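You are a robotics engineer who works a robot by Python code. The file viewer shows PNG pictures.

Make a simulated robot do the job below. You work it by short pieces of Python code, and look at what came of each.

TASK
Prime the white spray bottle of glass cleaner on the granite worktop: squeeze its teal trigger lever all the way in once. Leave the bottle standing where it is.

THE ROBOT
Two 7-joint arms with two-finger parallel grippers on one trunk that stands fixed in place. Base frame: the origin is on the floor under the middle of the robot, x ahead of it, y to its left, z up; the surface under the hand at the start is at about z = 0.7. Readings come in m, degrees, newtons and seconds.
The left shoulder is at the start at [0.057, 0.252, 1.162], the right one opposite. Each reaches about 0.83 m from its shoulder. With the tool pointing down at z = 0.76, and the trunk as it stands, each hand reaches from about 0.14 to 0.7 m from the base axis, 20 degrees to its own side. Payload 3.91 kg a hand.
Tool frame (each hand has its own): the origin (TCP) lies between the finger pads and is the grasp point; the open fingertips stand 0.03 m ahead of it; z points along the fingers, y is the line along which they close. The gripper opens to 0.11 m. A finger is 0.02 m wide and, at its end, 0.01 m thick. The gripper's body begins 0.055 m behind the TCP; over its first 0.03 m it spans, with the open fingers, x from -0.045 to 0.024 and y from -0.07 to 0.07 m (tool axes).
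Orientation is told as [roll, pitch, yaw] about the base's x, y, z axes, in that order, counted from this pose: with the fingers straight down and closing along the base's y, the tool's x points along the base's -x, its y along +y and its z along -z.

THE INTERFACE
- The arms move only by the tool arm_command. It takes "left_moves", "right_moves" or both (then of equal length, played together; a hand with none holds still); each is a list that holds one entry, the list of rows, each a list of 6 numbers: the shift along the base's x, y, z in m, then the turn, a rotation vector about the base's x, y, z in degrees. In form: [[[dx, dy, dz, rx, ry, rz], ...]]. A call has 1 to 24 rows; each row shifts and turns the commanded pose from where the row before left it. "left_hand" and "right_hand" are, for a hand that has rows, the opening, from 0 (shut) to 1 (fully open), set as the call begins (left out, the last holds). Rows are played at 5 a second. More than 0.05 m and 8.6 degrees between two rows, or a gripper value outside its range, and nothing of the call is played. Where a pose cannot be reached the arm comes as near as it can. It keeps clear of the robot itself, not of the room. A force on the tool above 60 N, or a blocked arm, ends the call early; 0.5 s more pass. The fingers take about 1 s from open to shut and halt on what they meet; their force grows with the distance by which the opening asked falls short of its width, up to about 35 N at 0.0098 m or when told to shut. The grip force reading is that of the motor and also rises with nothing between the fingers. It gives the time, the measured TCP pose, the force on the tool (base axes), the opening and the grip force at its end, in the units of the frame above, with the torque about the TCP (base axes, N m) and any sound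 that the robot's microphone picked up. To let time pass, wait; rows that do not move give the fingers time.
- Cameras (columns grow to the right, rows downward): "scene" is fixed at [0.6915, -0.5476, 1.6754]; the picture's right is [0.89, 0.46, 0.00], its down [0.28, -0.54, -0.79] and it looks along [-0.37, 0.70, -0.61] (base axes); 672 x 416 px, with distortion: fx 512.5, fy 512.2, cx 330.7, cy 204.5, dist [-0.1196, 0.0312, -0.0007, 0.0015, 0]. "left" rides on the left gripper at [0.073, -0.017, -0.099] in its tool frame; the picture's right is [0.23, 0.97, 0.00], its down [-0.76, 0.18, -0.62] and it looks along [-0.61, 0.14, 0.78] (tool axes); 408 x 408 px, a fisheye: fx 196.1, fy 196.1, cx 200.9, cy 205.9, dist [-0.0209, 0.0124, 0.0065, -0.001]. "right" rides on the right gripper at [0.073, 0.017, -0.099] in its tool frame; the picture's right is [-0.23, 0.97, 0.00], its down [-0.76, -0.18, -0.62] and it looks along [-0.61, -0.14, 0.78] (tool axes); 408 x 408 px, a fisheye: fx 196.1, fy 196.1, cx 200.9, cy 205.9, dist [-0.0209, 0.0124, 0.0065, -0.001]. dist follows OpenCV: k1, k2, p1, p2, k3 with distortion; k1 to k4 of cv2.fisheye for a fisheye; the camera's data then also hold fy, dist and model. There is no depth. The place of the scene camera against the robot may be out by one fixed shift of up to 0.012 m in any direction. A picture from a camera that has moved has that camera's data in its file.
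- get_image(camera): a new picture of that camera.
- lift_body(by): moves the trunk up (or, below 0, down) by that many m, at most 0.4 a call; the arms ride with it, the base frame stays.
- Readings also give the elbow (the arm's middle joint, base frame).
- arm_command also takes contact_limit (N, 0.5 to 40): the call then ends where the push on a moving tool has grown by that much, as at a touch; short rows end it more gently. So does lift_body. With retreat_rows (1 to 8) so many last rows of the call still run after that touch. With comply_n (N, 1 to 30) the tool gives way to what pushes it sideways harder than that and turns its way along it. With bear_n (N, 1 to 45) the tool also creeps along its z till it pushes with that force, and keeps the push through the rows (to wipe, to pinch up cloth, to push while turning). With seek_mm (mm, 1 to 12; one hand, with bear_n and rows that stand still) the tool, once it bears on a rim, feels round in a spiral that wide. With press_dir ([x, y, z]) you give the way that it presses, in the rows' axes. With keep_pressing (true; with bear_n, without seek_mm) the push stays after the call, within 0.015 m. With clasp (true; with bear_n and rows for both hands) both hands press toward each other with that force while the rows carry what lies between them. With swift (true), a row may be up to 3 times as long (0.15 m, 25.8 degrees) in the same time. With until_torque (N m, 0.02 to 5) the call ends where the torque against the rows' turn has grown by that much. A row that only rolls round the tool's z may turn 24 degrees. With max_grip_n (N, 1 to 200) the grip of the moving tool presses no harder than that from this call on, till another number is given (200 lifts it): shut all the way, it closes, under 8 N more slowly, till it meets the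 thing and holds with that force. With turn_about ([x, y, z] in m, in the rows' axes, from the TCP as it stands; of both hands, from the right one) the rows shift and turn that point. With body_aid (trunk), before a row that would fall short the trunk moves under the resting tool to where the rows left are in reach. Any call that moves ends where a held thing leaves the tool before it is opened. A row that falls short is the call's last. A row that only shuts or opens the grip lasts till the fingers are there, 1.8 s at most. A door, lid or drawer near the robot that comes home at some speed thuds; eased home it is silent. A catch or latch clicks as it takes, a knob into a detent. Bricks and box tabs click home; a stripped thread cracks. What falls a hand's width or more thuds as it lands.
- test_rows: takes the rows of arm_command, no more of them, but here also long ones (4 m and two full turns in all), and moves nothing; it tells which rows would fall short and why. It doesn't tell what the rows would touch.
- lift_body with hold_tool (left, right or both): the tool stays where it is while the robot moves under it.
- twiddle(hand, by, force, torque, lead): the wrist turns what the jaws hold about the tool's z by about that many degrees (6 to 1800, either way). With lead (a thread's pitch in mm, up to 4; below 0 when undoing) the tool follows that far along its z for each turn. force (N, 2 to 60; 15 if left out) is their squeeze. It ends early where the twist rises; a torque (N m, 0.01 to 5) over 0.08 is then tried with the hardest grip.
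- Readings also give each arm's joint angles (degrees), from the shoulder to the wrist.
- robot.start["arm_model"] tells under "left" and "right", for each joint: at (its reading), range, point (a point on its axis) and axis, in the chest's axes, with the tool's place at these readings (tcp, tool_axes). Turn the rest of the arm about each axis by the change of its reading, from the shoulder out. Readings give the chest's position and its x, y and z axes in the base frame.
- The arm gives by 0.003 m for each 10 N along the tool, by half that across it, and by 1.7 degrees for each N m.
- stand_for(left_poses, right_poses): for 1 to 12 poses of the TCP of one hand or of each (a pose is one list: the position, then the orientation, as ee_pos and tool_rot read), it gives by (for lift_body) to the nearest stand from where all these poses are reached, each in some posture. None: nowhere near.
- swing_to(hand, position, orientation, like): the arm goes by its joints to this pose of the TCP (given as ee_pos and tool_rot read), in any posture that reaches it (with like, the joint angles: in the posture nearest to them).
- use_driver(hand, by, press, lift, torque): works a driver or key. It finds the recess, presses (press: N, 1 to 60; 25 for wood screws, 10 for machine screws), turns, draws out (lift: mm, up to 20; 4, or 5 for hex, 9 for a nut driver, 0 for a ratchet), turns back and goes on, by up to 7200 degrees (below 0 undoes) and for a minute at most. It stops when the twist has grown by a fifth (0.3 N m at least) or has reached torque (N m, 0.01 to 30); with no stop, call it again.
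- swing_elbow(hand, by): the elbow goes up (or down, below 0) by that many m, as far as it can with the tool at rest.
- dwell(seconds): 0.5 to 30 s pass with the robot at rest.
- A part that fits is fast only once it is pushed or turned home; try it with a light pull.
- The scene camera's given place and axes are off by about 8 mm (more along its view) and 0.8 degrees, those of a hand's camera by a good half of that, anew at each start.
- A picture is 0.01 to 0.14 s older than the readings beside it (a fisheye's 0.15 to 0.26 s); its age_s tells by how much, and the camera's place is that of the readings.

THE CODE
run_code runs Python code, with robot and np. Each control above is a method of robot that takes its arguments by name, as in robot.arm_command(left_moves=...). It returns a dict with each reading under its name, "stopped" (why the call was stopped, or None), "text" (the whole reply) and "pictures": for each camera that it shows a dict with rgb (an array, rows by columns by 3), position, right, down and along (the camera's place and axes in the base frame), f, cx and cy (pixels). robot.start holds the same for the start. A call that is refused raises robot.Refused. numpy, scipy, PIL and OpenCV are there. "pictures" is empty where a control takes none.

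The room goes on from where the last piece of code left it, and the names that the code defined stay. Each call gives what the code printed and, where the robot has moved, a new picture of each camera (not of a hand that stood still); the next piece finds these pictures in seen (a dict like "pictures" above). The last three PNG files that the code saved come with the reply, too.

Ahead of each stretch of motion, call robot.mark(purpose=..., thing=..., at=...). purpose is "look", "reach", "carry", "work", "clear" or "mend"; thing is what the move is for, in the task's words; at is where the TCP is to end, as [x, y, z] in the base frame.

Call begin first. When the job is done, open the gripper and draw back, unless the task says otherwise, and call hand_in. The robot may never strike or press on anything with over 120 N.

Request:
begin()

```text
The code runs in /workdir/runs/start0.
time_s: 0.0
left_ee_pos: [0.2736, 0.3845, 1.1477]
left_tool_rot: [0.1, -0.1, 0.0]
left_contact_force: [0.2, 0.2, 0.0]
left_wrist_torque: [0.0, 0.0, -0.03]
left_gripper_width: 0.1097
left_gripper_force: 0.1
left_joint angles: [51.8, 121.2, -4.2, 133.5, 127.6, -88.6, 34.2]
left_elbow: [0.0066, 0.5387, 1.3268]
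right_ee_pos: [0.4199, -0.3444, 1.2442]
right_tool_rot: [0.0, 0.0, 0.0]
right_contact_force: [0.0, 0.7, -0.4]
right_wrist_torque: [0.01, 0.0, -0.02]
right_gripper_width: 0.1099
right_gripper_force: 0.1
right_joint angles: [8.0, 133.0, 36.7, 98.8, 132.8, -95.3, 31.2]
right_elbow: [0.1493, -0.4831, 1.3855]
trunk travel left (down, up): [-0.423, 0.091]
chest position: [0.039, -0.0013, 1.1693]
chest axes: [[0.9113, 0.0, -0.4118], [0.0, 1.0, 0.0], [0.4118, 0.0, 0.9113]]
at 0 s; pictures: scene, right, left
```

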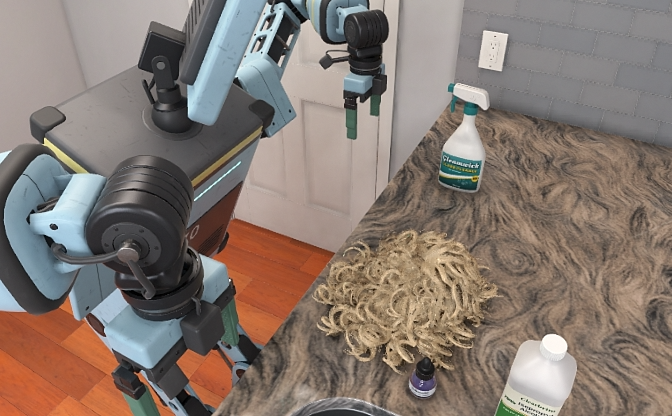

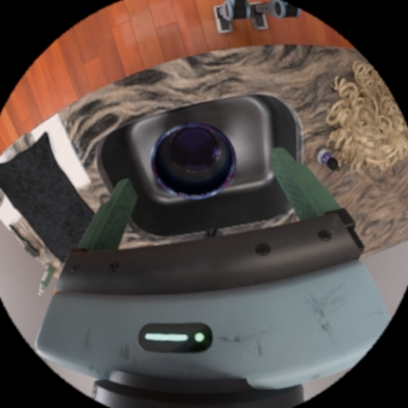

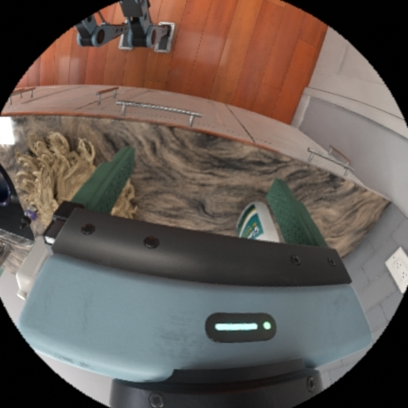

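```python
from PIL import Image
import cv2
print(robot.start.keys())
for k,p in robot.start['pictures'].items():
    print(k,{a:b for a,b in p.items() if a!='rgb'})
print(robot.start['arm_model'])
s=robot.start['pictures']['scene']['rgb']
Image.fromarray(s).crop((410,65,520,205)).resize((880,1120),Image.BICUBIC).save('a.png')
l=robot.start['pictures']['left']['rgb']
Image.fromarray(l).resize((1224,1224),Image.BICUBIC).save('b.png')
Image.fromarray(s).resize((1344,832),Image.BICUBIC).save('c.png')
```

```text
dict_keys(['stopped', 'text', 'time_s', 'left_ee_pos', 'left_tool_rot', 'left_contact_force', 'left_wrist_torque', 'left_gripper_width', 'left_gripper_force', 'left_joint angles', 'left_elbow', 'right_ee_pos', 'right_tool_rot', 'right_contact_force', 'right_wrist_torque', 'right_gripper_width', 'right_gripper_force', 'right_joint angles', 'right_elbow', 'trunk travel left (down, up)', 'chest position', 'chest axes', 'pictures', 'arm_model'])
scene {'position': array([ 0.6915, -0.5476,  1.6754]), 'right': array([0.8858, 0.464 , 0.    ]), 'down': array([ 0.2838, -0.5418, -0.7912]), 'along': array([-0.3671,  0.7008, -0.6116]), 'f': 512.5, 'cx': 330.7, 'cy': 204.5, 'fy': 512.2, 'dist': array([-0.1196,  0.0312, -0.0007,  0.0015,  0.    ]), 'model': 'radial', 'age_s': 0.032}
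right {'position': array([ 0.3451, -0.3273,  1.3439]), 'right': array([2.289e-01, 9.735e-01, 8.000e-04]), 'down': array([ 0.7606, -0.1794,  0.6239]), 'along': array([ 0.6075, -0.1421, -0.7815]), 'f': 196.1, 'cx': 200.9, 'cy': 205.9, 'fy': 196.1, 'dist': array([-0.0209,  0.0124,  0.0065, -0.001 ]), 'model': 'fisheye', 'age_s': 0.189}
left {'position': array([0.1992, 0.3678, 1.2461]), 'right': array([-2.275e-01,  9.737e-01,  4.000e-04]), 'down': array([0.7606, 0.1775, 0.6244]), 'along': array([ 0.6081,  0.1423, -0.7811]), 'f': 196.1, 'cx': 200.9, 'cy': 205.9, 'fy': 196.1, 'dist': array([-0.0209,  0.0124,  0.0065, -0.001 ]), 'model': 'fisheye', 'age_s': 0.194}
{'left': {'at': [51.76, 121.21, -4.21, 133.52, 127.63, -88.59, 34.22], 'range': [[-66.0, 170.0], [-23.0, 147.0], [-147.0, 147.0], [2.0, 144.0], [-164.0, 164.0], [-115.0, 115.0], [-172.0, 172.0]], 'point': [[0.02, 0.182, 0.0], [0.02, 0.252, 0.0], [-0.0206, 0.3374, 0.032], [-0.0955, 0.5378, 0.1291], [-0.0155, 0.502, 0.1828], [0.144, 0.3847, 0.2494], [0.1668, 0.3848, 0.1993]], 'axis': [[0.0, -1.0, 0.0], [0.619, 0.0, 0.7854], [0.407, -0.8552, -0.3208], [0.6245, 0.5169, -0.5855], [-0.7636, 0.5614, -0.319], [-0.5111, -0.8274, -0.2327], [-0.4132, -0.0009, 0.9107]], 'slides': [False, False, False, False, False, False, False], 'tcp': [0.2225, 0.3849, 0.0764], 'tool_axes': [[-0.9107, -0.0009, -0.4132], [-0.0012, 1.0, 0.0005], [0.4132, 0.0009, -0.9107]]}, 'right': {'at': [7.98, 133.04, 36.73, 98.77, 132.82, -95.26, 31.16], 'range': [[-66.0, 170.0], [-23.0, 147.0], [-147.0, 147.0], [2.0, 144.0], [-164.0, 164.0], [-115.0, 115.0], [-172.0, 172.0]], 'point': [[0.02, -0.182, 0.0], [0.02, -0.252, 0.0], [0.0105, -0.325, 0.0675], [0.0105, -0.483, 0.2413], [0.0837, -0.4522, 0.3065], [0.238, -0.3446, 0.3973], [0.2607, -0.3446, 0.3472]], 'axis':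 [[0.0, -1.0, 0.0], [-0.9903, 0.0, -0.1388], [-0.0947, -0.7308, 0.6759], [-0.6735, 0.5471, 0.4971], [0.739, 0.5149, 0.4346], [0.4711, -0.856, 0.213], [0.4119, 0.0, -0.9112]], 'slides': [False, False, False, False, False, False, False], 'tcp': [0.3163, -0.3446, 0.2242], 'tool_axes': [[-0.9112, 0.0004, -0.4119], [0.0004, 1.0, 0.0002], [0.4119, 0.0, -0.9112]]}}
at 0 s; pictures: a.png, b.png, c.png
```

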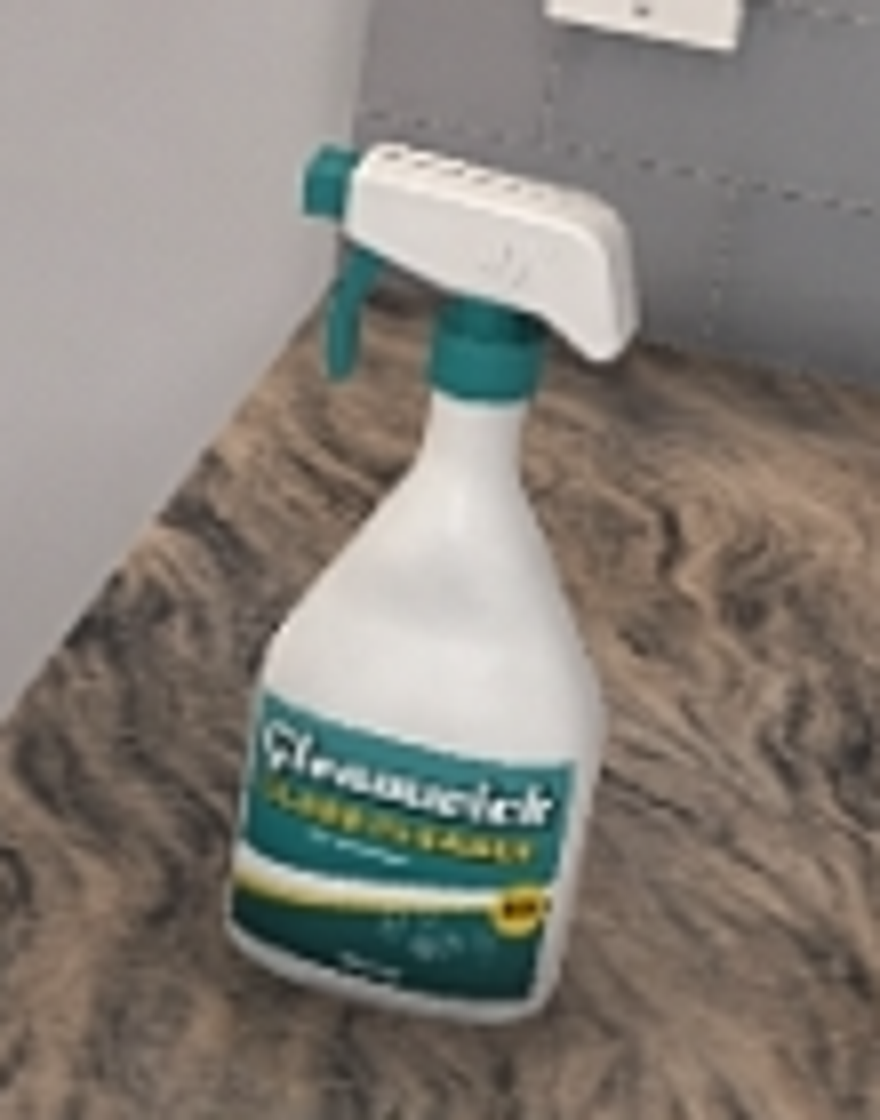

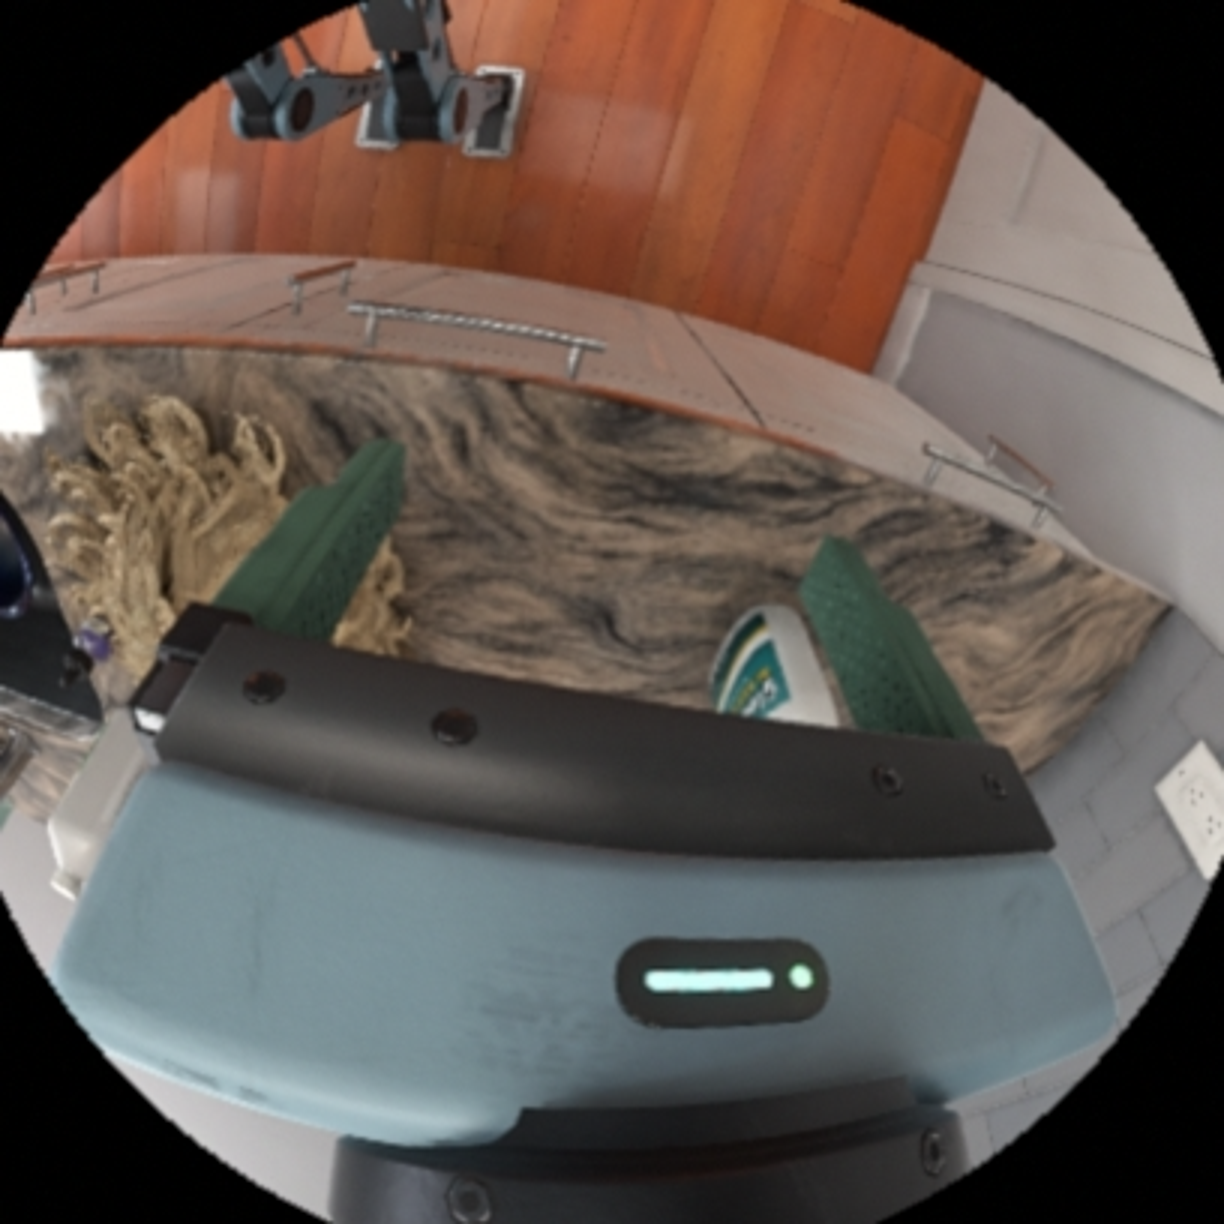

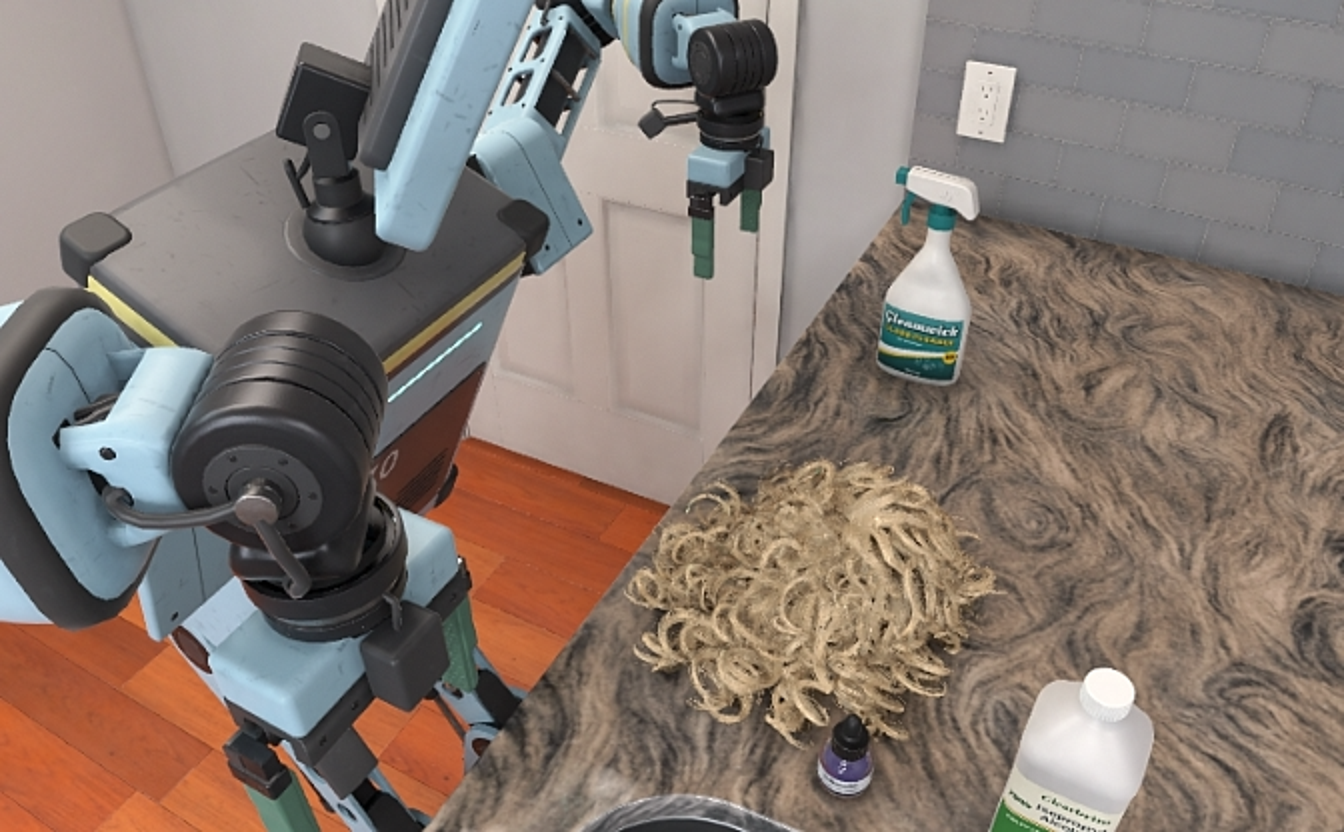

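```python
def ray(p,u,v):
    K=np.array([[p['f'],0,p['cx']],[0,p['fy'],p['cy']],[0,0,1.]])
    pt=np.array([[[u,v]]],float)
    if p['model']=='fisheye':
        x,y=cv2.fisheye.undistortPoints(pt,K,np.array(p['dist'],float))[0,0]
    else:
        x,y=cv2.undistortPoints(pt,K,np.array(p['dist'],float))[0,0]
    d=x*np.array(p['right'])+y*np.array(p['down'])+np.array(p['along'])
    return np.array(p['position']),d/np.linalg.norm(d)
def proj(p,P):
    P=np.atleast_2d(np.array(P,float))-np.array(p['position'])
    c=np.stack([P@p['right'],P@p['down'],P@p['along']],1)
    K=np.array([[p['f'],0,p['cx']],[0,p['fy'],p['cy']],[0,0,1.]])
    if p['model']=='fisheye':
        r=np.hypot(c[:,0],c[:,1]); th=np.arctan2(r,c[:,2]); k=p['dist']
        td=th*(1+k[0]*th**2+k[1]*th**4+k[2]*th**6+k[3]*th**8)
        return np.stack([p['f']*td*c[:,0]/r+p['cx'],p['fy']*td*c[:,1]/r+p['cy']],1)
    return cv2.projectPoints(c,np.zeros(3),np.zeros(3),K,np.array(p['dist'],float))[0][:,0]
def atz(p,u,v,z):
    o,d=ray(p,u,v); return o+d*(z-o[2])/d[2]
def tri(*rs):
    A=np.zeros((3,3));b=np.zeros(3)
    for o,d in rs:
        M=np.eye(3)-np.outer(d,d);A+=M;b+=M@o
    P=np.linalg.solve(A,b)
    return P,[float(np.linalg.norm(np.cross(P-o,d))) for o,d in rs]
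S0=robot.start['pictures']['scene'];L0=robot.start['pictures']['left'];R0=robot.start['pictures']['right']
np.set_printoptions(precision=4,suppress=True)
# worktop corner
print('corner',tri(ray(S0,451.5,100.5),ray(L0,1170/3,603/3)))
print('ink cap',tri(ray(S0,425.5,361),ray(L0,68/3,680/3),ray(R0,336,166)))
print('ink body',tri(ray(S0,423,383),ray(L0,93/3,640/3),ray(R0,325,158)))
print('outlet',tri(ray(S0,493,51),ray(L0,1200/3,812/3)))
for z in (0.7,0.75,0.8,0.85,0.9):
    print(z,'edge scene',atz(S0,215,412,z),atz(S0,340,247,z),atz(S0,451,101,z),'left',atz(L0,100,360/3,z),atz(L0,800/3,445/3,z),'right',atz(R0,200,55,z))
    print('   bottle',atz(S0,440,183,z),atz(S0,477,191,z),atz(L0,770/3,607/3,z))
print(proj(S0,[[0.2736,0.3845-0.06,1.1177],[0.2736,0.3845+0.06,1.1177]]))
print(proj(L0,[[0.2736,0.3845-0.055,1.1177],[0.2736,0.3845+0.055,1.1177]])*3)
```

```text
corner (array([0.313 , 1.0785, 0.8806]), [0.0024597463465423626, 0.002459746346542428])
ink cap (array([ 0.5903, -0.0472,  0.9818]), [0.009934458420626575, 0.005676183753120855, 0.008220600257275223])
ink body (array([ 0.5925, -0.0519,  0.9286]), [0.011927162012736546, 0.008064348024548742, 0.007947892972000081])
outlet (array([0.4277, 1.0523, 1.0935]), [0.0003334871307276408, 0.0003334871307280145])
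0.7 edge scene [ 0.2202 -0.1669  0.7   ] [0.2199 0.4089 0.7   ] [0.2255 1.4491 0.7   ] left [0.3713 0.0967 0.7   ] [0.3586 0.6122 0.7   ] right [ 0.2811 -0.3144  0.7   ]
   bottle [0.3722 0.8407 0.7   ] [0.494  0.8541 0.7   ] [0.5624 0.66   0.7   ]
0.75 edge scene [ 0.2444 -0.1864  0.75  ] [0.2441 0.3599 0.75  ] [0.2494 1.3468 0.75  ] left [0.3555 0.1215 0.75  ] [0.344  0.5898 0.75  ] right [ 0.286  -0.3154  0.75  ]
   bottle [0.3886 0.7696 0.75  ] [0.5041 0.7823 0.75  ] [0.5292 0.6332 0.75  ]
0.8 edge scene [ 0.2685 -0.2059  0.8   ] [0.2683 0.3109 0.8   ] [0.2732 1.2444 0.8   ] left [0.3398 0.1463 0.8   ] [0.3295 0.5674 0.8   ] right [ 0.291  -0.3164  0.8   ]
   bottle [0.405  0.6984 0.8   ] [0.5142 0.7104 0.8   ] [0.4959 0.6065 0.8   ]
0.85 edge scene [ 0.2927 -0.2254  0.85  ] [0.2925 0.2618 0.85  ] [0.2971 1.1421 0.85  ] left [0.324  0.1712 0.85  ] [0.3149 0.545  0.85  ] right [ 0.296  -0.3174  0.85  ]
   bottle [0.4213 0.6272 0.85  ] [0.5243 0.6386 0.85  ] [0.4627 0.5797 0.85  ]
0.9 edge scene [ 0.3169 -0.2449  0.9   ] [0.3166 0.2128 0.9   ] [0.321  1.0397 0.9   ] left [0.3083 0.196  0.9   ] [0.3003 0.5227 0.9   ] right [ 0.301  -0.3184  0.9   ]
   bottle [0.4377 0.5561 0.9   ] [0.5345 0.5667 0.9   ] [0.4294 0.553  0.9   ]
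[[346.6641 135.2145]
 [369.4083 112.3603]]
[[388.9042 498.0085]
 [794.4234 578.3024]]
at 0 s; pictures: none, as the robot has not moved
```

```python
# average a few still pictures to cut grain
def avg(cam,n=8):
    ims=[];
    for i in range(n):
        r=robot.get_image(camera=cam); p=r['pictures'][cam]; ims.append(p['rgb'].astype(float))
    p=dict(p); p['rgb']=np.clip(np.mean(ims,0),0,255).astype(np.uint8); return p
S0=avg('scene');L0=avg('left');R0=avg('right')
def crop(p,box,k,name,pts=None,step=10):
    x0,y0,x1,y1=box
    im=cv2.resize(p['rgb'][y0:y1,x0:x1],None,fx=k,fy=k,interpolation=cv2.INTER_CUBIC).copy()
    for x in range(-(-x0//step)*step,x1,step):
        X=int((x-x0+.5)*k); cv2.line(im,(X,0),(X,8),(255,255,0),1); cv2.putText(im,str(x),(X-12,20),0,.4,(255,255,0),1)
    for y in range(-(-y0//step)*step,y1,step):
        Y=int((y-y0+.5)*k); cv2.line(im,(0,Y),(8,Y),(255,255,0),1); cv2.putText(im,str(y),(10,Y+4),0,.4,(255,255,0),1)
    if pts is not None:
        for u,v in pts: cv2.circle(im,(int((u-x0+.5)*k),int((v-y0+.5)*k)),2,(255,0,0),-1)
    Image.fromarray(im).save(name)
crop(S0,(435,75,505,135),16,'a.png')
crop(S0,(330,60,400,150),12,'b.png',proj(S0,[[0.2736+a,0.3845+b,1.1177] for a in(-.01,.01) for b in (-.065,-.055,.055,.065)]))
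def aty(p,u,v,y):
    o,d=ray(p,u,v); return o+d*(y-o[1])/d[1]
du,dv=5.0,2.8
for z in (0.87,0.88,0.89):
    print(z,atz(S0,439-du,182.5-dv,z),atz(S0,477.5-du,191-dv,z),atz(S0,340-du,247-dv,z))
for n,(a,b) in dict(trigtip=(340,380),trigmid=(330,310),trigtop=(365,255),nozzle=(305,180),collarL=(432,365),collarR=(542,375),neckL=(432,420),neckR=(522,435),tail=(605,358),back=(637,300),top=(500,175),basec=(400,960)).items():
    print(n,aty(S0,410+a/8-.5-du,65+b/8-.5-dv,0.615))
```

```text
0.87 [0.4082 0.6062 0.87  ] [0.5141 0.6168 0.87  ] [0.2874 0.2455 0.87  ]
0.88 [0.4117 0.5918 0.88  ] [0.5163 0.6023 0.88  ] [0.2924 0.2356 0.88  ]
0.89 [0.4152 0.5775 0.89  ] [0.5185 0.5879 0.89  ] [0.2974 0.2258 0.89  ]
trigtip [0.4131 0.615  1.083 ]
trigmid [0.4068 0.615  1.1058]
trigtop [0.4153 0.615  1.1266]
nozzle [0.3933 0.615  1.1468]
collarL [0.4412 0.615  1.0952]
collarR [0.4755 0.615  1.1002]
neckL [0.444  0.615  1.0767]
neckR [0.4726 0.615  1.0787]
tail [0.4935 0.615  1.1105]
back [0.4998 0.615  1.1315]
top [0.4527 0.615  1.1616]
basec [0.4632 0.615  0.8758]
at 0 s; pictures: a.png, b.png
```

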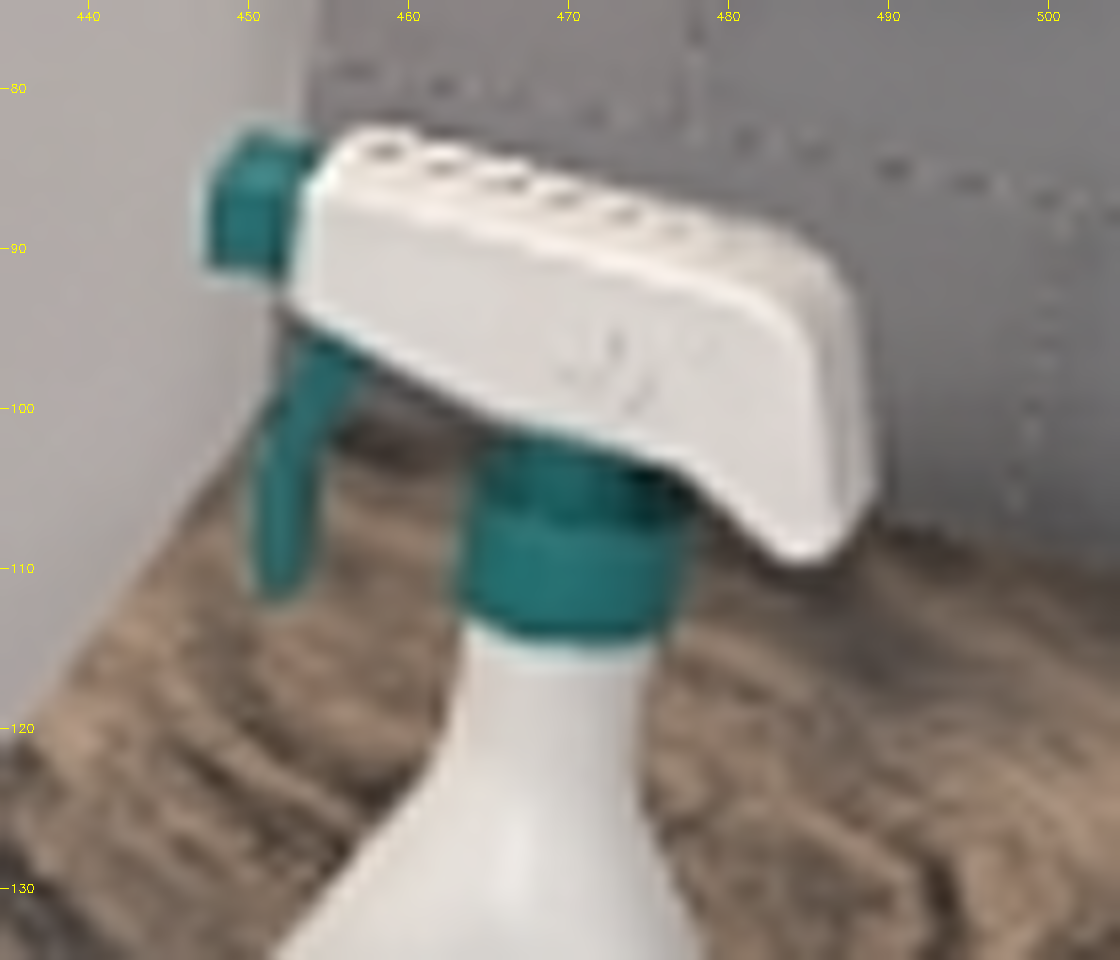

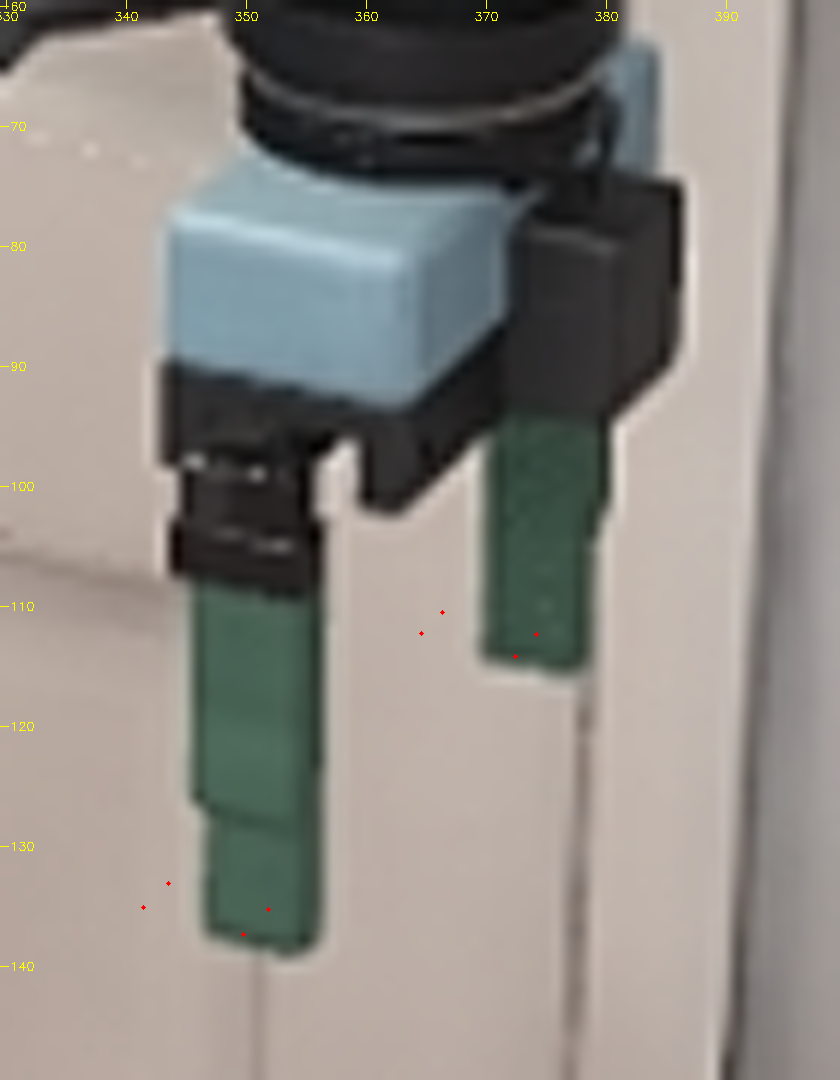

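```python
from scipy.spatial.transform import Rotation as Rot, Slerp
Rz0=np.diag([-1.,1,-1])
def Rtool(rpy): return Rot.from_euler('xyz',rpy,degrees=True).as_matrix()@Rz0
def rpy(R): return Rot.from_matrix(R@Rz0.T).as_euler('xyz',degrees=True)
def side(yaw,tilt,up=True):
    z=np.array([0,np.cos(np.radians(tilt)),-np.sin(np.radians(tilt))]); y=np.array([1.,0,0])*(1 if up else -1)
    return Rot.from_euler('z',yaw,degrees=True).as_matrix()@np.stack([np.cross(y,z),y,z],1)
p0=np.array(robot.start['left_ee_pos']);Rs=Rtool(robot.start['left_tool_rot'])
for up in (True,False):
  for tilt in (0,15):
    Rg=side(4,tilt,up); g=np.array([0.441,0.612,1.093]); pre=g-0.11*Rg[:,2]
    rv=Rot.from_matrix(Rg@Rs.T).as_rotvec(degrees=True)
    print(up,tilt,rpy(Rg),rv)
    print(robot.test_rows(left_moves=[[list(pre-p0)+list(rv),list(g-pre)+[0,0,0]]])['text'])
    print(robot.stand_for(left_poses=[list(pre)+list(rpy(Rg)),list(g)+list(rpy(Rg))])['text'])
```

```text
solution.py:74: UserWarning: Gimbal lock detected. Setting third angle to zero since it is not possible to uniquely determine all angles.
True 0 [86. 90.  0.] [ 66.3235  71.2478 -66.2078]
left hand would fall short: row 1 (row 1: joint 2, 6 at its end (1 is at the shoulder); short by 0.01 m and 6.0 degrees; another posture of the arm reaches the last pose; with body_aid the robot looks for a place from which the rows are in reach)
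by: 0.0
True 15 [  0.  75. -86.] [ 55.5938  59.7531 -72.3567]
every row is in reach
by: 0.0
False 0 [ 94. -90.   0.] [ 72.0682 -67.3223  72.1941]
every row is in reach
by: 0.0
False 15 [  0. -75.  94.] [ 60.4579 -56.5066  78.9672]
every row is in reach
by: 0.0
at 0 s; pictures: scene
```

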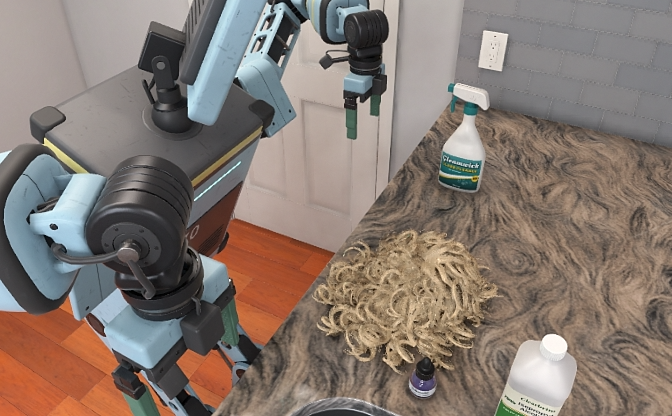

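```python
import warnings; warnings.filterwarnings('ignore')
from scipy.optimize import least_squares
M=robot.start['arm_model']['left']
Cp=np.array(robot.start['chest position']);CA=np.array(robot.start['chest axes']).T
def fk(q):
    T=np.eye(4);pts=[]
    for i in range(7):
        a=np.array(M['axis'][i]);a/=np.linalg.norm(a);p=np.array(M['point'][i])
        pts.append(Cp+CA@(T[:3,:3]@p+T[:3,3]))
        R=Rot.from_rotvec(a*np.radians(q[i]-M['at'][i])).as_matrix()
        E=np.eye(4);E[:3,:3]=R;E[:3,3]=p-R@p;T=T@E
    return Cp+CA@(T[:3,:3]@M['tcp']+T[:3,3]),CA@T[:3,:3]@np.array(M['tool_axes']).T,pts
print(fk(M['at'])[:2])
lo,hi=np.array(M['range']).T
def ik(p,R,q0,w=0.002):
    def f(q):
        P,Q,_=fk(q); return np.r_[(P-p)*100,Rot.from_matrix(Q@R.T).as_rotvec()*30,w*(q-q0)]
    r=least_squares(f,np.clip(q0,lo+.1,hi-.1),bounds=(lo,hi)); return r.x,np.linalg.norm(r.fun[:6])
rng=np.random.default_rng(0)
for up in (True,False):
    Rg=side(4,0,up); g=np.array([0.441,0.612,1.093]); pre=g-0.11*Rg[:,2]
    rv=Rot.from_matrix(Rg@Rs.T).as_rotvec()
    q=np.array(M['at'])
    for t in np.linspace(0,1,11)[1:]:
        q,e=ik(p0+(pre-p0)*t,Rot.from_rotvec(rv*t).as_matrix()@Rs,q)
        print(up,round(t,1),q.round(0),round(e,2),fk(q)[2][3],fk(q)[2][5])
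    q,e=ik(g,Rg,q);print('goal',q.round(0),e,fk(q)[2][3],fk(q)[2][5])
```

```text
(array([0.2732, 0.3836, 1.1473]), array([[-1.0001, -0.0009,  0.0015],
       [-0.0009,  1.    ,  0.0009],
       [-0.0015,  0.0009, -1.0001]]))
True 0.1 [ 37. 126.   3. 129. 126. -91.  27.] 0.0 [0.0434 0.5205 1.3578] [0.3129 0.3728 1.3295]
True 0.2 [ 25. 131.   8. 125. 123. -93.  20.] 0.0 [0.0825 0.5007 1.3814] [0.3491 0.3596 1.3159]
True 0.3 [ 16. 136.  11. 122. 120. -95.  13.] 0.0 [0.121  0.4794 1.3962] [0.3811 0.3458 1.2974]
True 0.4 [  8. 140.  13. 119. 116. -97.   7.] 0.0 [0.1574 0.4579 1.4034] [0.4082 0.3324 1.2744]
True 0.5 [  2. 145.  13. 116. 111. -99.   1.] 0.0 [0.1909 0.4369 1.4043] [0.43   0.3204 1.2477]
True 0.6 [  -5.  147.   14.  114.  104. -102.   -4.] 0.0 [0.2205 0.4257 1.3943] [0.4464 0.3108 1.2182]
True 0.7 [ -11.  147.   17.  113.   96. -107.   -9.] 0.0 [0.245  0.4248 1.3758] [0.4574 0.3046 1.1868]
True 0.8 [ -17.  147.   18.  112.   86. -111.  -15.] 0.0 [0.2647 0.4244 1.3572] [0.4633 0.3025 1.1548]
True 0.9 [ -21.  147.   17.  111.   76. -114.  -22.] 0.0 [0.2799 0.4244 1.3397] [0.4646 0.3051 1.1231]
True 1.0 [ -24.  147.   15.  111.   66. -115.  -30.] 0.41 [0.2893 0.4253 1.3264] [0.4609 0.3156 1.0945]
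goal [ -19.  140.    2.  105.   54. -104.  -36.] 0.00026770286659795776 [0.2547 0.465  1.3246] [0.4542 0.4225 1.0929]
False 0.1 [ 50. 124.  -4. 136. 119. -83.  43.] 0.0 [0.0041 0.5268 1.3418] [0.2702 0.3708 1.3293]
False 0.2 [ 46. 128.  -3. 138. 109. -79.  54.] 0.0 [0.0105 0.5154 1.3597] [0.271  0.3558 1.3155]
False 0.3 [ 40. 131.  -1. 141.  99. -76.  68.] 0.0 [0.0271 0.5024 1.3788] [0.2765 0.3403 1.2966]
False 0.4 [ 32. 134.   1. 142.  88. -76.  84.] 0.0 [0.0555 0.4878 1.3966] [0.2873 0.3257 1.2732]
False 0.5 [ 23. 138.   4. 142.  79. -79. 100.] 0.0 [0.0948 0.4707 1.4098] [0.3037 0.3131 1.2461]
False 0.6 [ 12. 143.   6. 139.  73. -84. 115.] 0.0 [0.1412 0.4507 1.4153] [0.3256 0.3035 1.2163]
False 0.7 [  3. 147.   7. 135.  70. -90. 129.] 0.0 [0.1888 0.4295 1.4109] [0.3529 0.2981 1.1849]
False 0.8 [  -7.  147.   10.  129.   67. -100.  138.] 0.0 [0.2299 0.4275 1.386 ] [0.3852 0.2974 1.1531]
False 0.9 [ -16.  147.   13.  121.   66. -108.  145.] 0.0 [0.2638 0.4263 1.3565] [0.4218 0.3022 1.1221]
False 1.0 [ -24.  147.   15.  111.   66. -115.  150.] 0.41 [0.2893 0.4253 1.3265] [0.4608 0.3156 1.0946]
goal [ -19.  140.    2.  105.   54. -104.  144.] 0.0002678323179597141 [0.2547 0.465  1.3247] [0.4542 0.4225 1.093 ]
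at 0 s; pictures: none, as the robot has not moved
```

```python
cmd_p=p0.copy();cmd_R=Rs.copy()
def rows_to(p,R,n,ease=True,frm=None):
    a,A=(cmd_p,cmd_R) if frm is None else frm
    w=np.ones(n)
    if ease and n>=5: w[0]=w[-1]=.35; w[1]=w[-2]=.75
    w/=w.sum()
    rv=Rot.from_matrix(R@A.T).as_rotvec(degrees=True)
    return [[float(x) for x in np.r_[(np.array(p)-a)*k,rv*k]] for k in w]
def show(r):
    print({k:r[k] for k in r if k.startswith('left') or k in('stopped','time_s')})
pre=np.array([0.447,0.505,1.105]);Rpre=side(4,12)
rows=rows_to(pre,Rpre,16)
t=robot.test_rows(left_moves=[rows])['text'];print(t)
if 'every row is in reach' in t:
    robot.mark(purpose='reach',thing='teal trigger lever of the white spray bottle',at=pre.tolist())
    r=robot.arm_command(left_moves=[rows],left_hand=1.0);print(r['text'])
    cmd_p,cmd_R=pre,Rpre
    S1=avg('scene');L1=avg('left');r1=r
    crop(L1,(100,0,300,200),6,'a.png')
    crop(S1,(410,50,550,190),8,'b.png')
```

```text
every row is in reach
time_s: 3.7
left_ee_pos: [0.447, 0.5026, 1.1045]
left_tool_rot: [0.5, 77.9, -85.3]
left_contact_force: [0.1, -0.4, -0.3]
left_wrist_torque: [0.03, 0.01, -0.03]
left_gripper_width: 0.1097
left_gripper_force: 0.1
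left_joint angles: [-17.9, 143.4, 17.8, 111.9, 70.2, -109.4, -34.4]
left_elbow: [0.2649, 0.4424, 1.3428]
right_ee_pos: [0.42, -0.3445, 1.2443]
right_tool_rot: [0.0, 0.0, 0.0]
right_contact_force: [0.6, 0.0, 0.8]
right_wrist_torque: [0.01, -0.02, -0.01]
right_gripper_width: 0.1099
right_gripper_force: 0.1
right_joint angles: [7.9, 133.0, 36.7, 98.8, 132.8, -95.2, 31.2]
right_elbow: [0.1483, -0.482, 1.3851]
left joints allow a turn about the tool's z of: [130.0, -210.0]
trunk travel left (down, up): [-0.423, 0.091]
chest position: [0.0389, -0.0014, 1.1697]
chest axes: [[0.9116, 0.0001, -0.411], [0.0, 1.0, 0.0001], [0.411, -0.0001, 0.9116]]
at 4 s; pictures: scene, left, a.png, b.png
```

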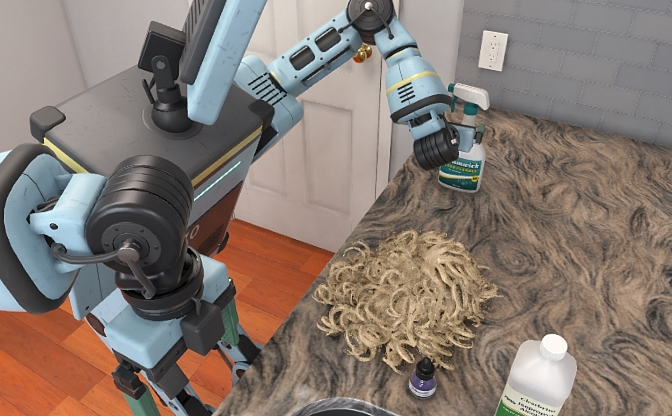

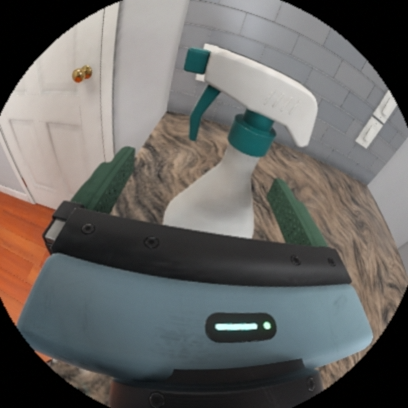

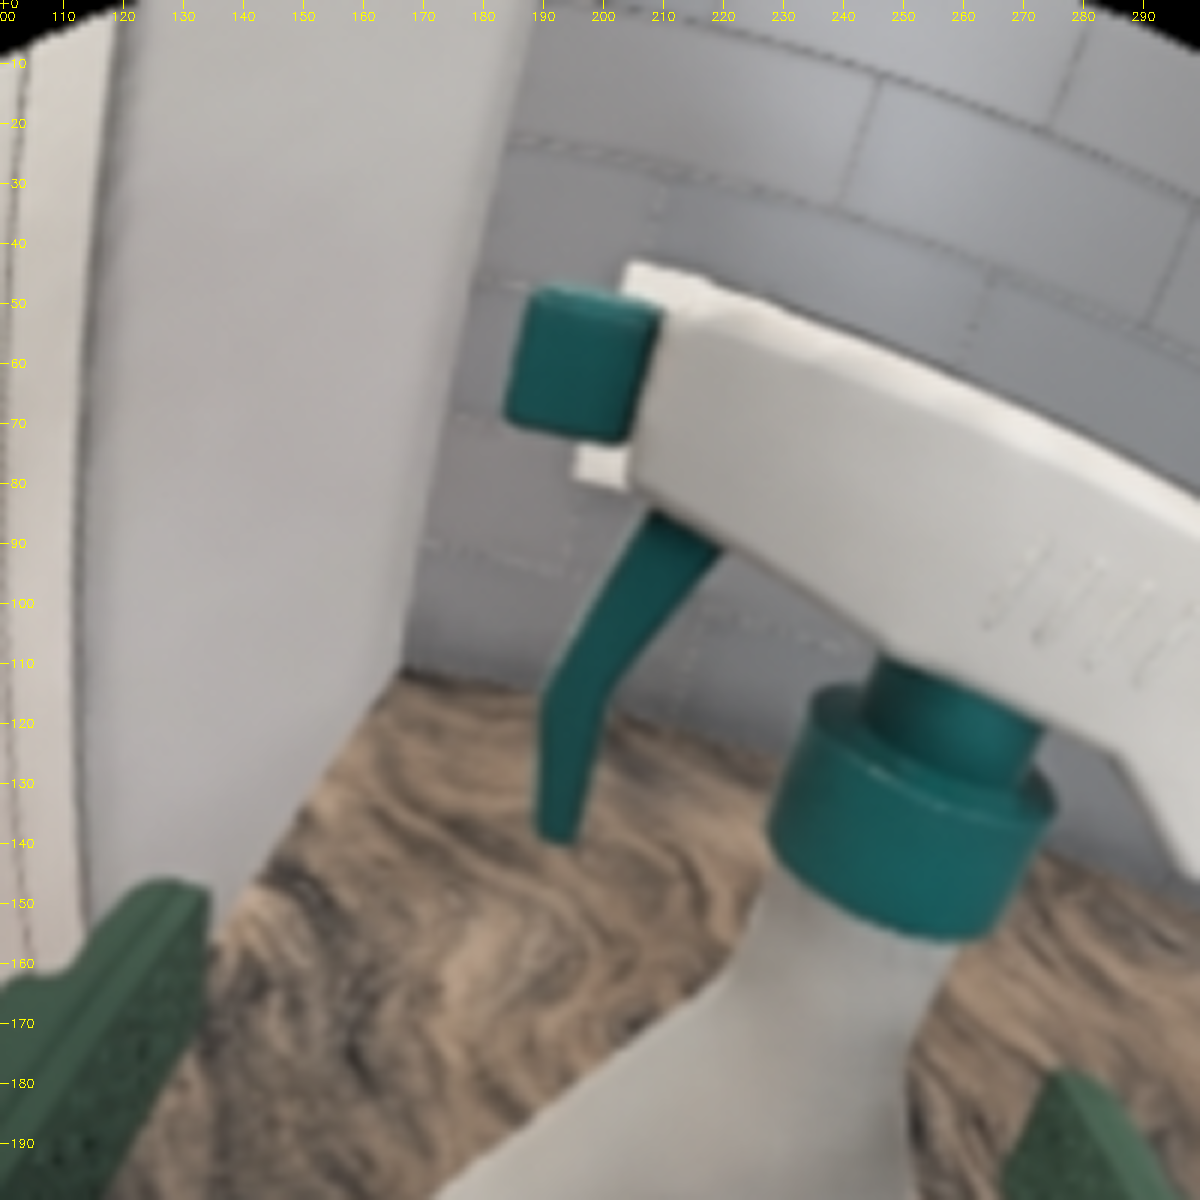

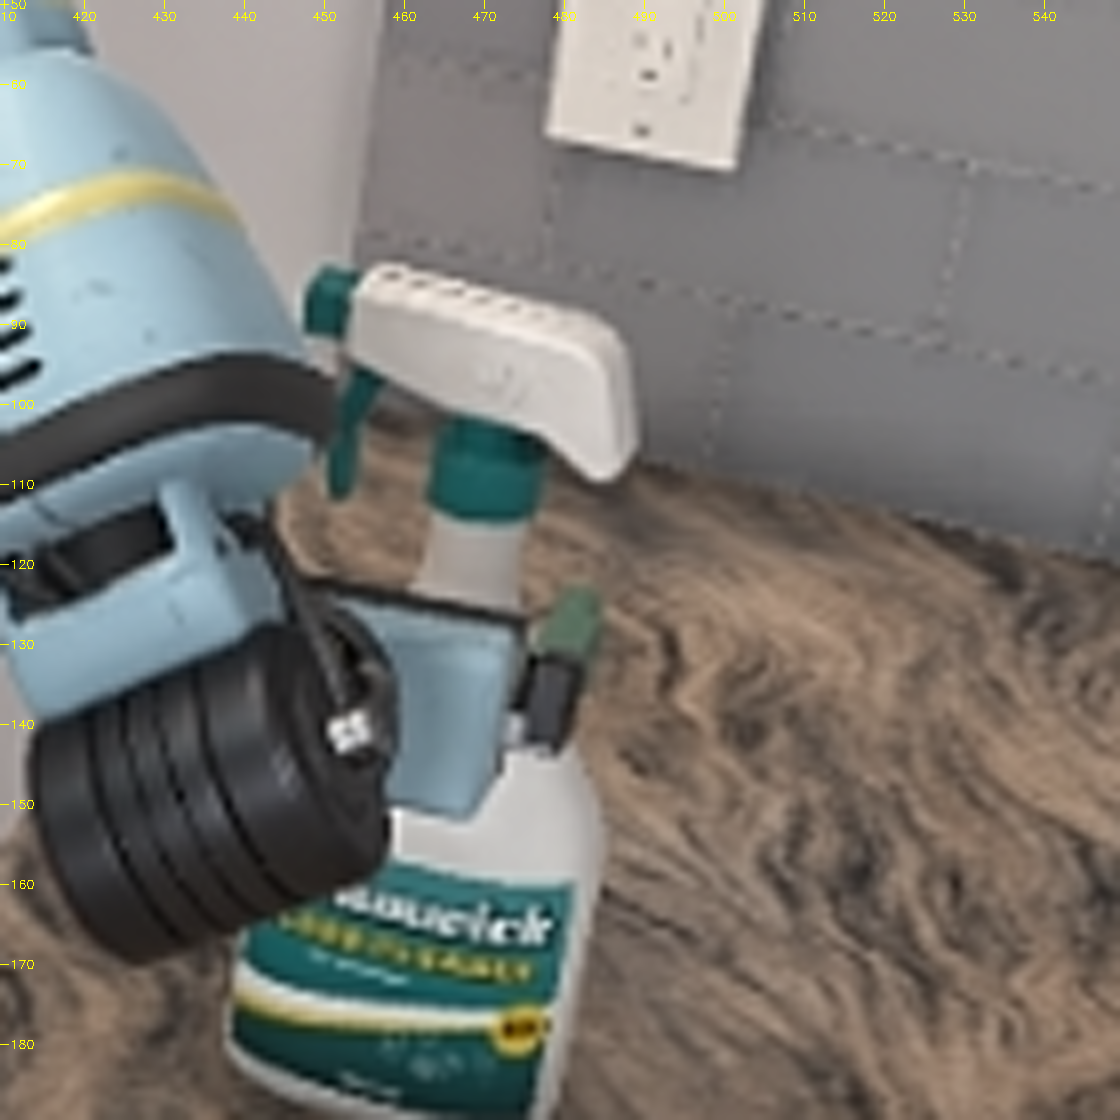

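```python
r=robot.get_image(camera='left');print(r['text']);print({a:b for a,b in L1.items() if a!='rgb'})
P1=np.array(r1['left_ee_pos']);Q1=Rtool(r1['left_tool_rot'])
print('cam in tool',Q1.T@(L1['position']-P1), Rs.T@(L0['position']-p0))
tips=[[a,b,0.03] for a in(-.01,.01) for b in (-.065,-.055,.055,.065)]
crop(L1,(80,20,330,250),5,'a.png',proj(L1,P1+np.array(tips)@Q1.T))
def ortho(p,c,yaw,name=None,half=0.08,res=0.00015,off=(0,0)):
    ex=np.array([np.cos(np.radians(yaw)),np.sin(np.radians(yaw)),0]);n=int(2*half/res)
    a=(np.arange(n)-n/2)*res;A,B=np.meshgrid(a,-a)
    P=np.array(c)+A.reshape(-1,1)*ex+B.reshape(-1,1)*np.array([0,0,1.])
    uv=(proj(p,P)+off).reshape(n,n,2).astype(np.float32)
    im=cv2.remap(p['rgb'],uv[...,0],uv[...,1],cv2.INTER_CUBIC)
    for k in range(-int(half*100),int(half*100)+1):
        X=int(n/2+k*.01/res);ov=im.copy()
        cv2.line(ov,(X,0),(X,n),(255,255,0),1);cv2.line(ov,(0,X),(n,X),(255,255,0),1);im=cv2.addWeighted(ov,.3,im,.7,0)
        cv2.putText(im,'%.3f'%(c[0]+k*.01*ex[0]),(X-20,14),0,.45,(255,255,0),1);cv2.putText(im,'%.3f'%(c[2]-k*.01),(2,X+4),0,.45,(255,255,0),1)
    if name: Image.fromarray(im).save(name)
    return im
pairs={'trigtip':((451.7,111.7),(192.2,140)),'collarRtop':((477.6,105.5),(275.5,133.5)),'collarLbot':((463,110),(227.5,137)),'headfrontlow':((452.6,93.3),(204,80)),'tailnotch':((477,103.8),(285,125)),'nozlow':((447.5,91),(183.5,70)),'tail':((484,109.5),(300,146.5))}
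for k,(a,b) in pairs.items(): print(k,tri(ray(S0,a[0]-4.8,a[1]-2.2),ray(L1,*b)))
print(proj(S1,P1+np.array(tips)@Q1.T))
ortho(L1,[0.45,0.6,1.12],4,'b.png');ortho(S0,[0.45,0.6,1.12],4,'c.png',off=(4.8,2.2));
```

```text
taken
{'position': array([0.4346, 0.4223, 1.1963]), 'right': array([0.9677, 0.1153, 0.2241]), 'down': array([ 0.232 , -0.7551, -0.6131]), 'along': array([ 0.0985,  0.6453, -0.7575]), 'f': 196.1, 'cx': 200.9, 'cy': 205.9, 'fy': 196.1, 'dist': array([-0.0209,  0.0124,  0.0065, -0.001 ]), 'model': 'fisheye', 'age_s': 0.169}
cam in tool [ 0.0732 -0.0181 -0.0967] [ 0.0742 -0.0165 -0.0986]
trigtip (array([0.4302, 0.5463, 1.1188]), [0.0015666092315942152, 0.00156660923159434])
collarRtop (array([0.4868, 0.5498, 1.145 ]), [0.0007780400469904082, 0.0007780400469906857])
collarLbot (array([0.455 , 0.5495, 1.1277]), [0.0010889688648909866, 0.0010889688648906464])
headfrontlow (array([0.4291, 0.5319, 1.1703]), [0.0003509556787237988, 0.00035095567872403565])
tailnotch (array([0.4865, 0.5397, 1.1556]), [0.001025778220524145, 0.0010257782205241174])
nozlow (array([0.4169, 0.5312, 1.1736]), [0.0004834548554656298, 0.00048345485546566523])
tail (array([0.5046, 0.5399, 1.1452]), [0.0007612813722516288, 0.000761281372251622])
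[[423.005  119.3213]
 [427.0438 120.1296]
 [472.5996 129.3507]
 [476.8413 130.2189]
 [424.3017 111.3002]
 [428.3703 112.095 ]
 [474.2694 121.1744]
 [478.5437 122.0304]]
at 4 s; pictures: a.png, b.png, c.png
```

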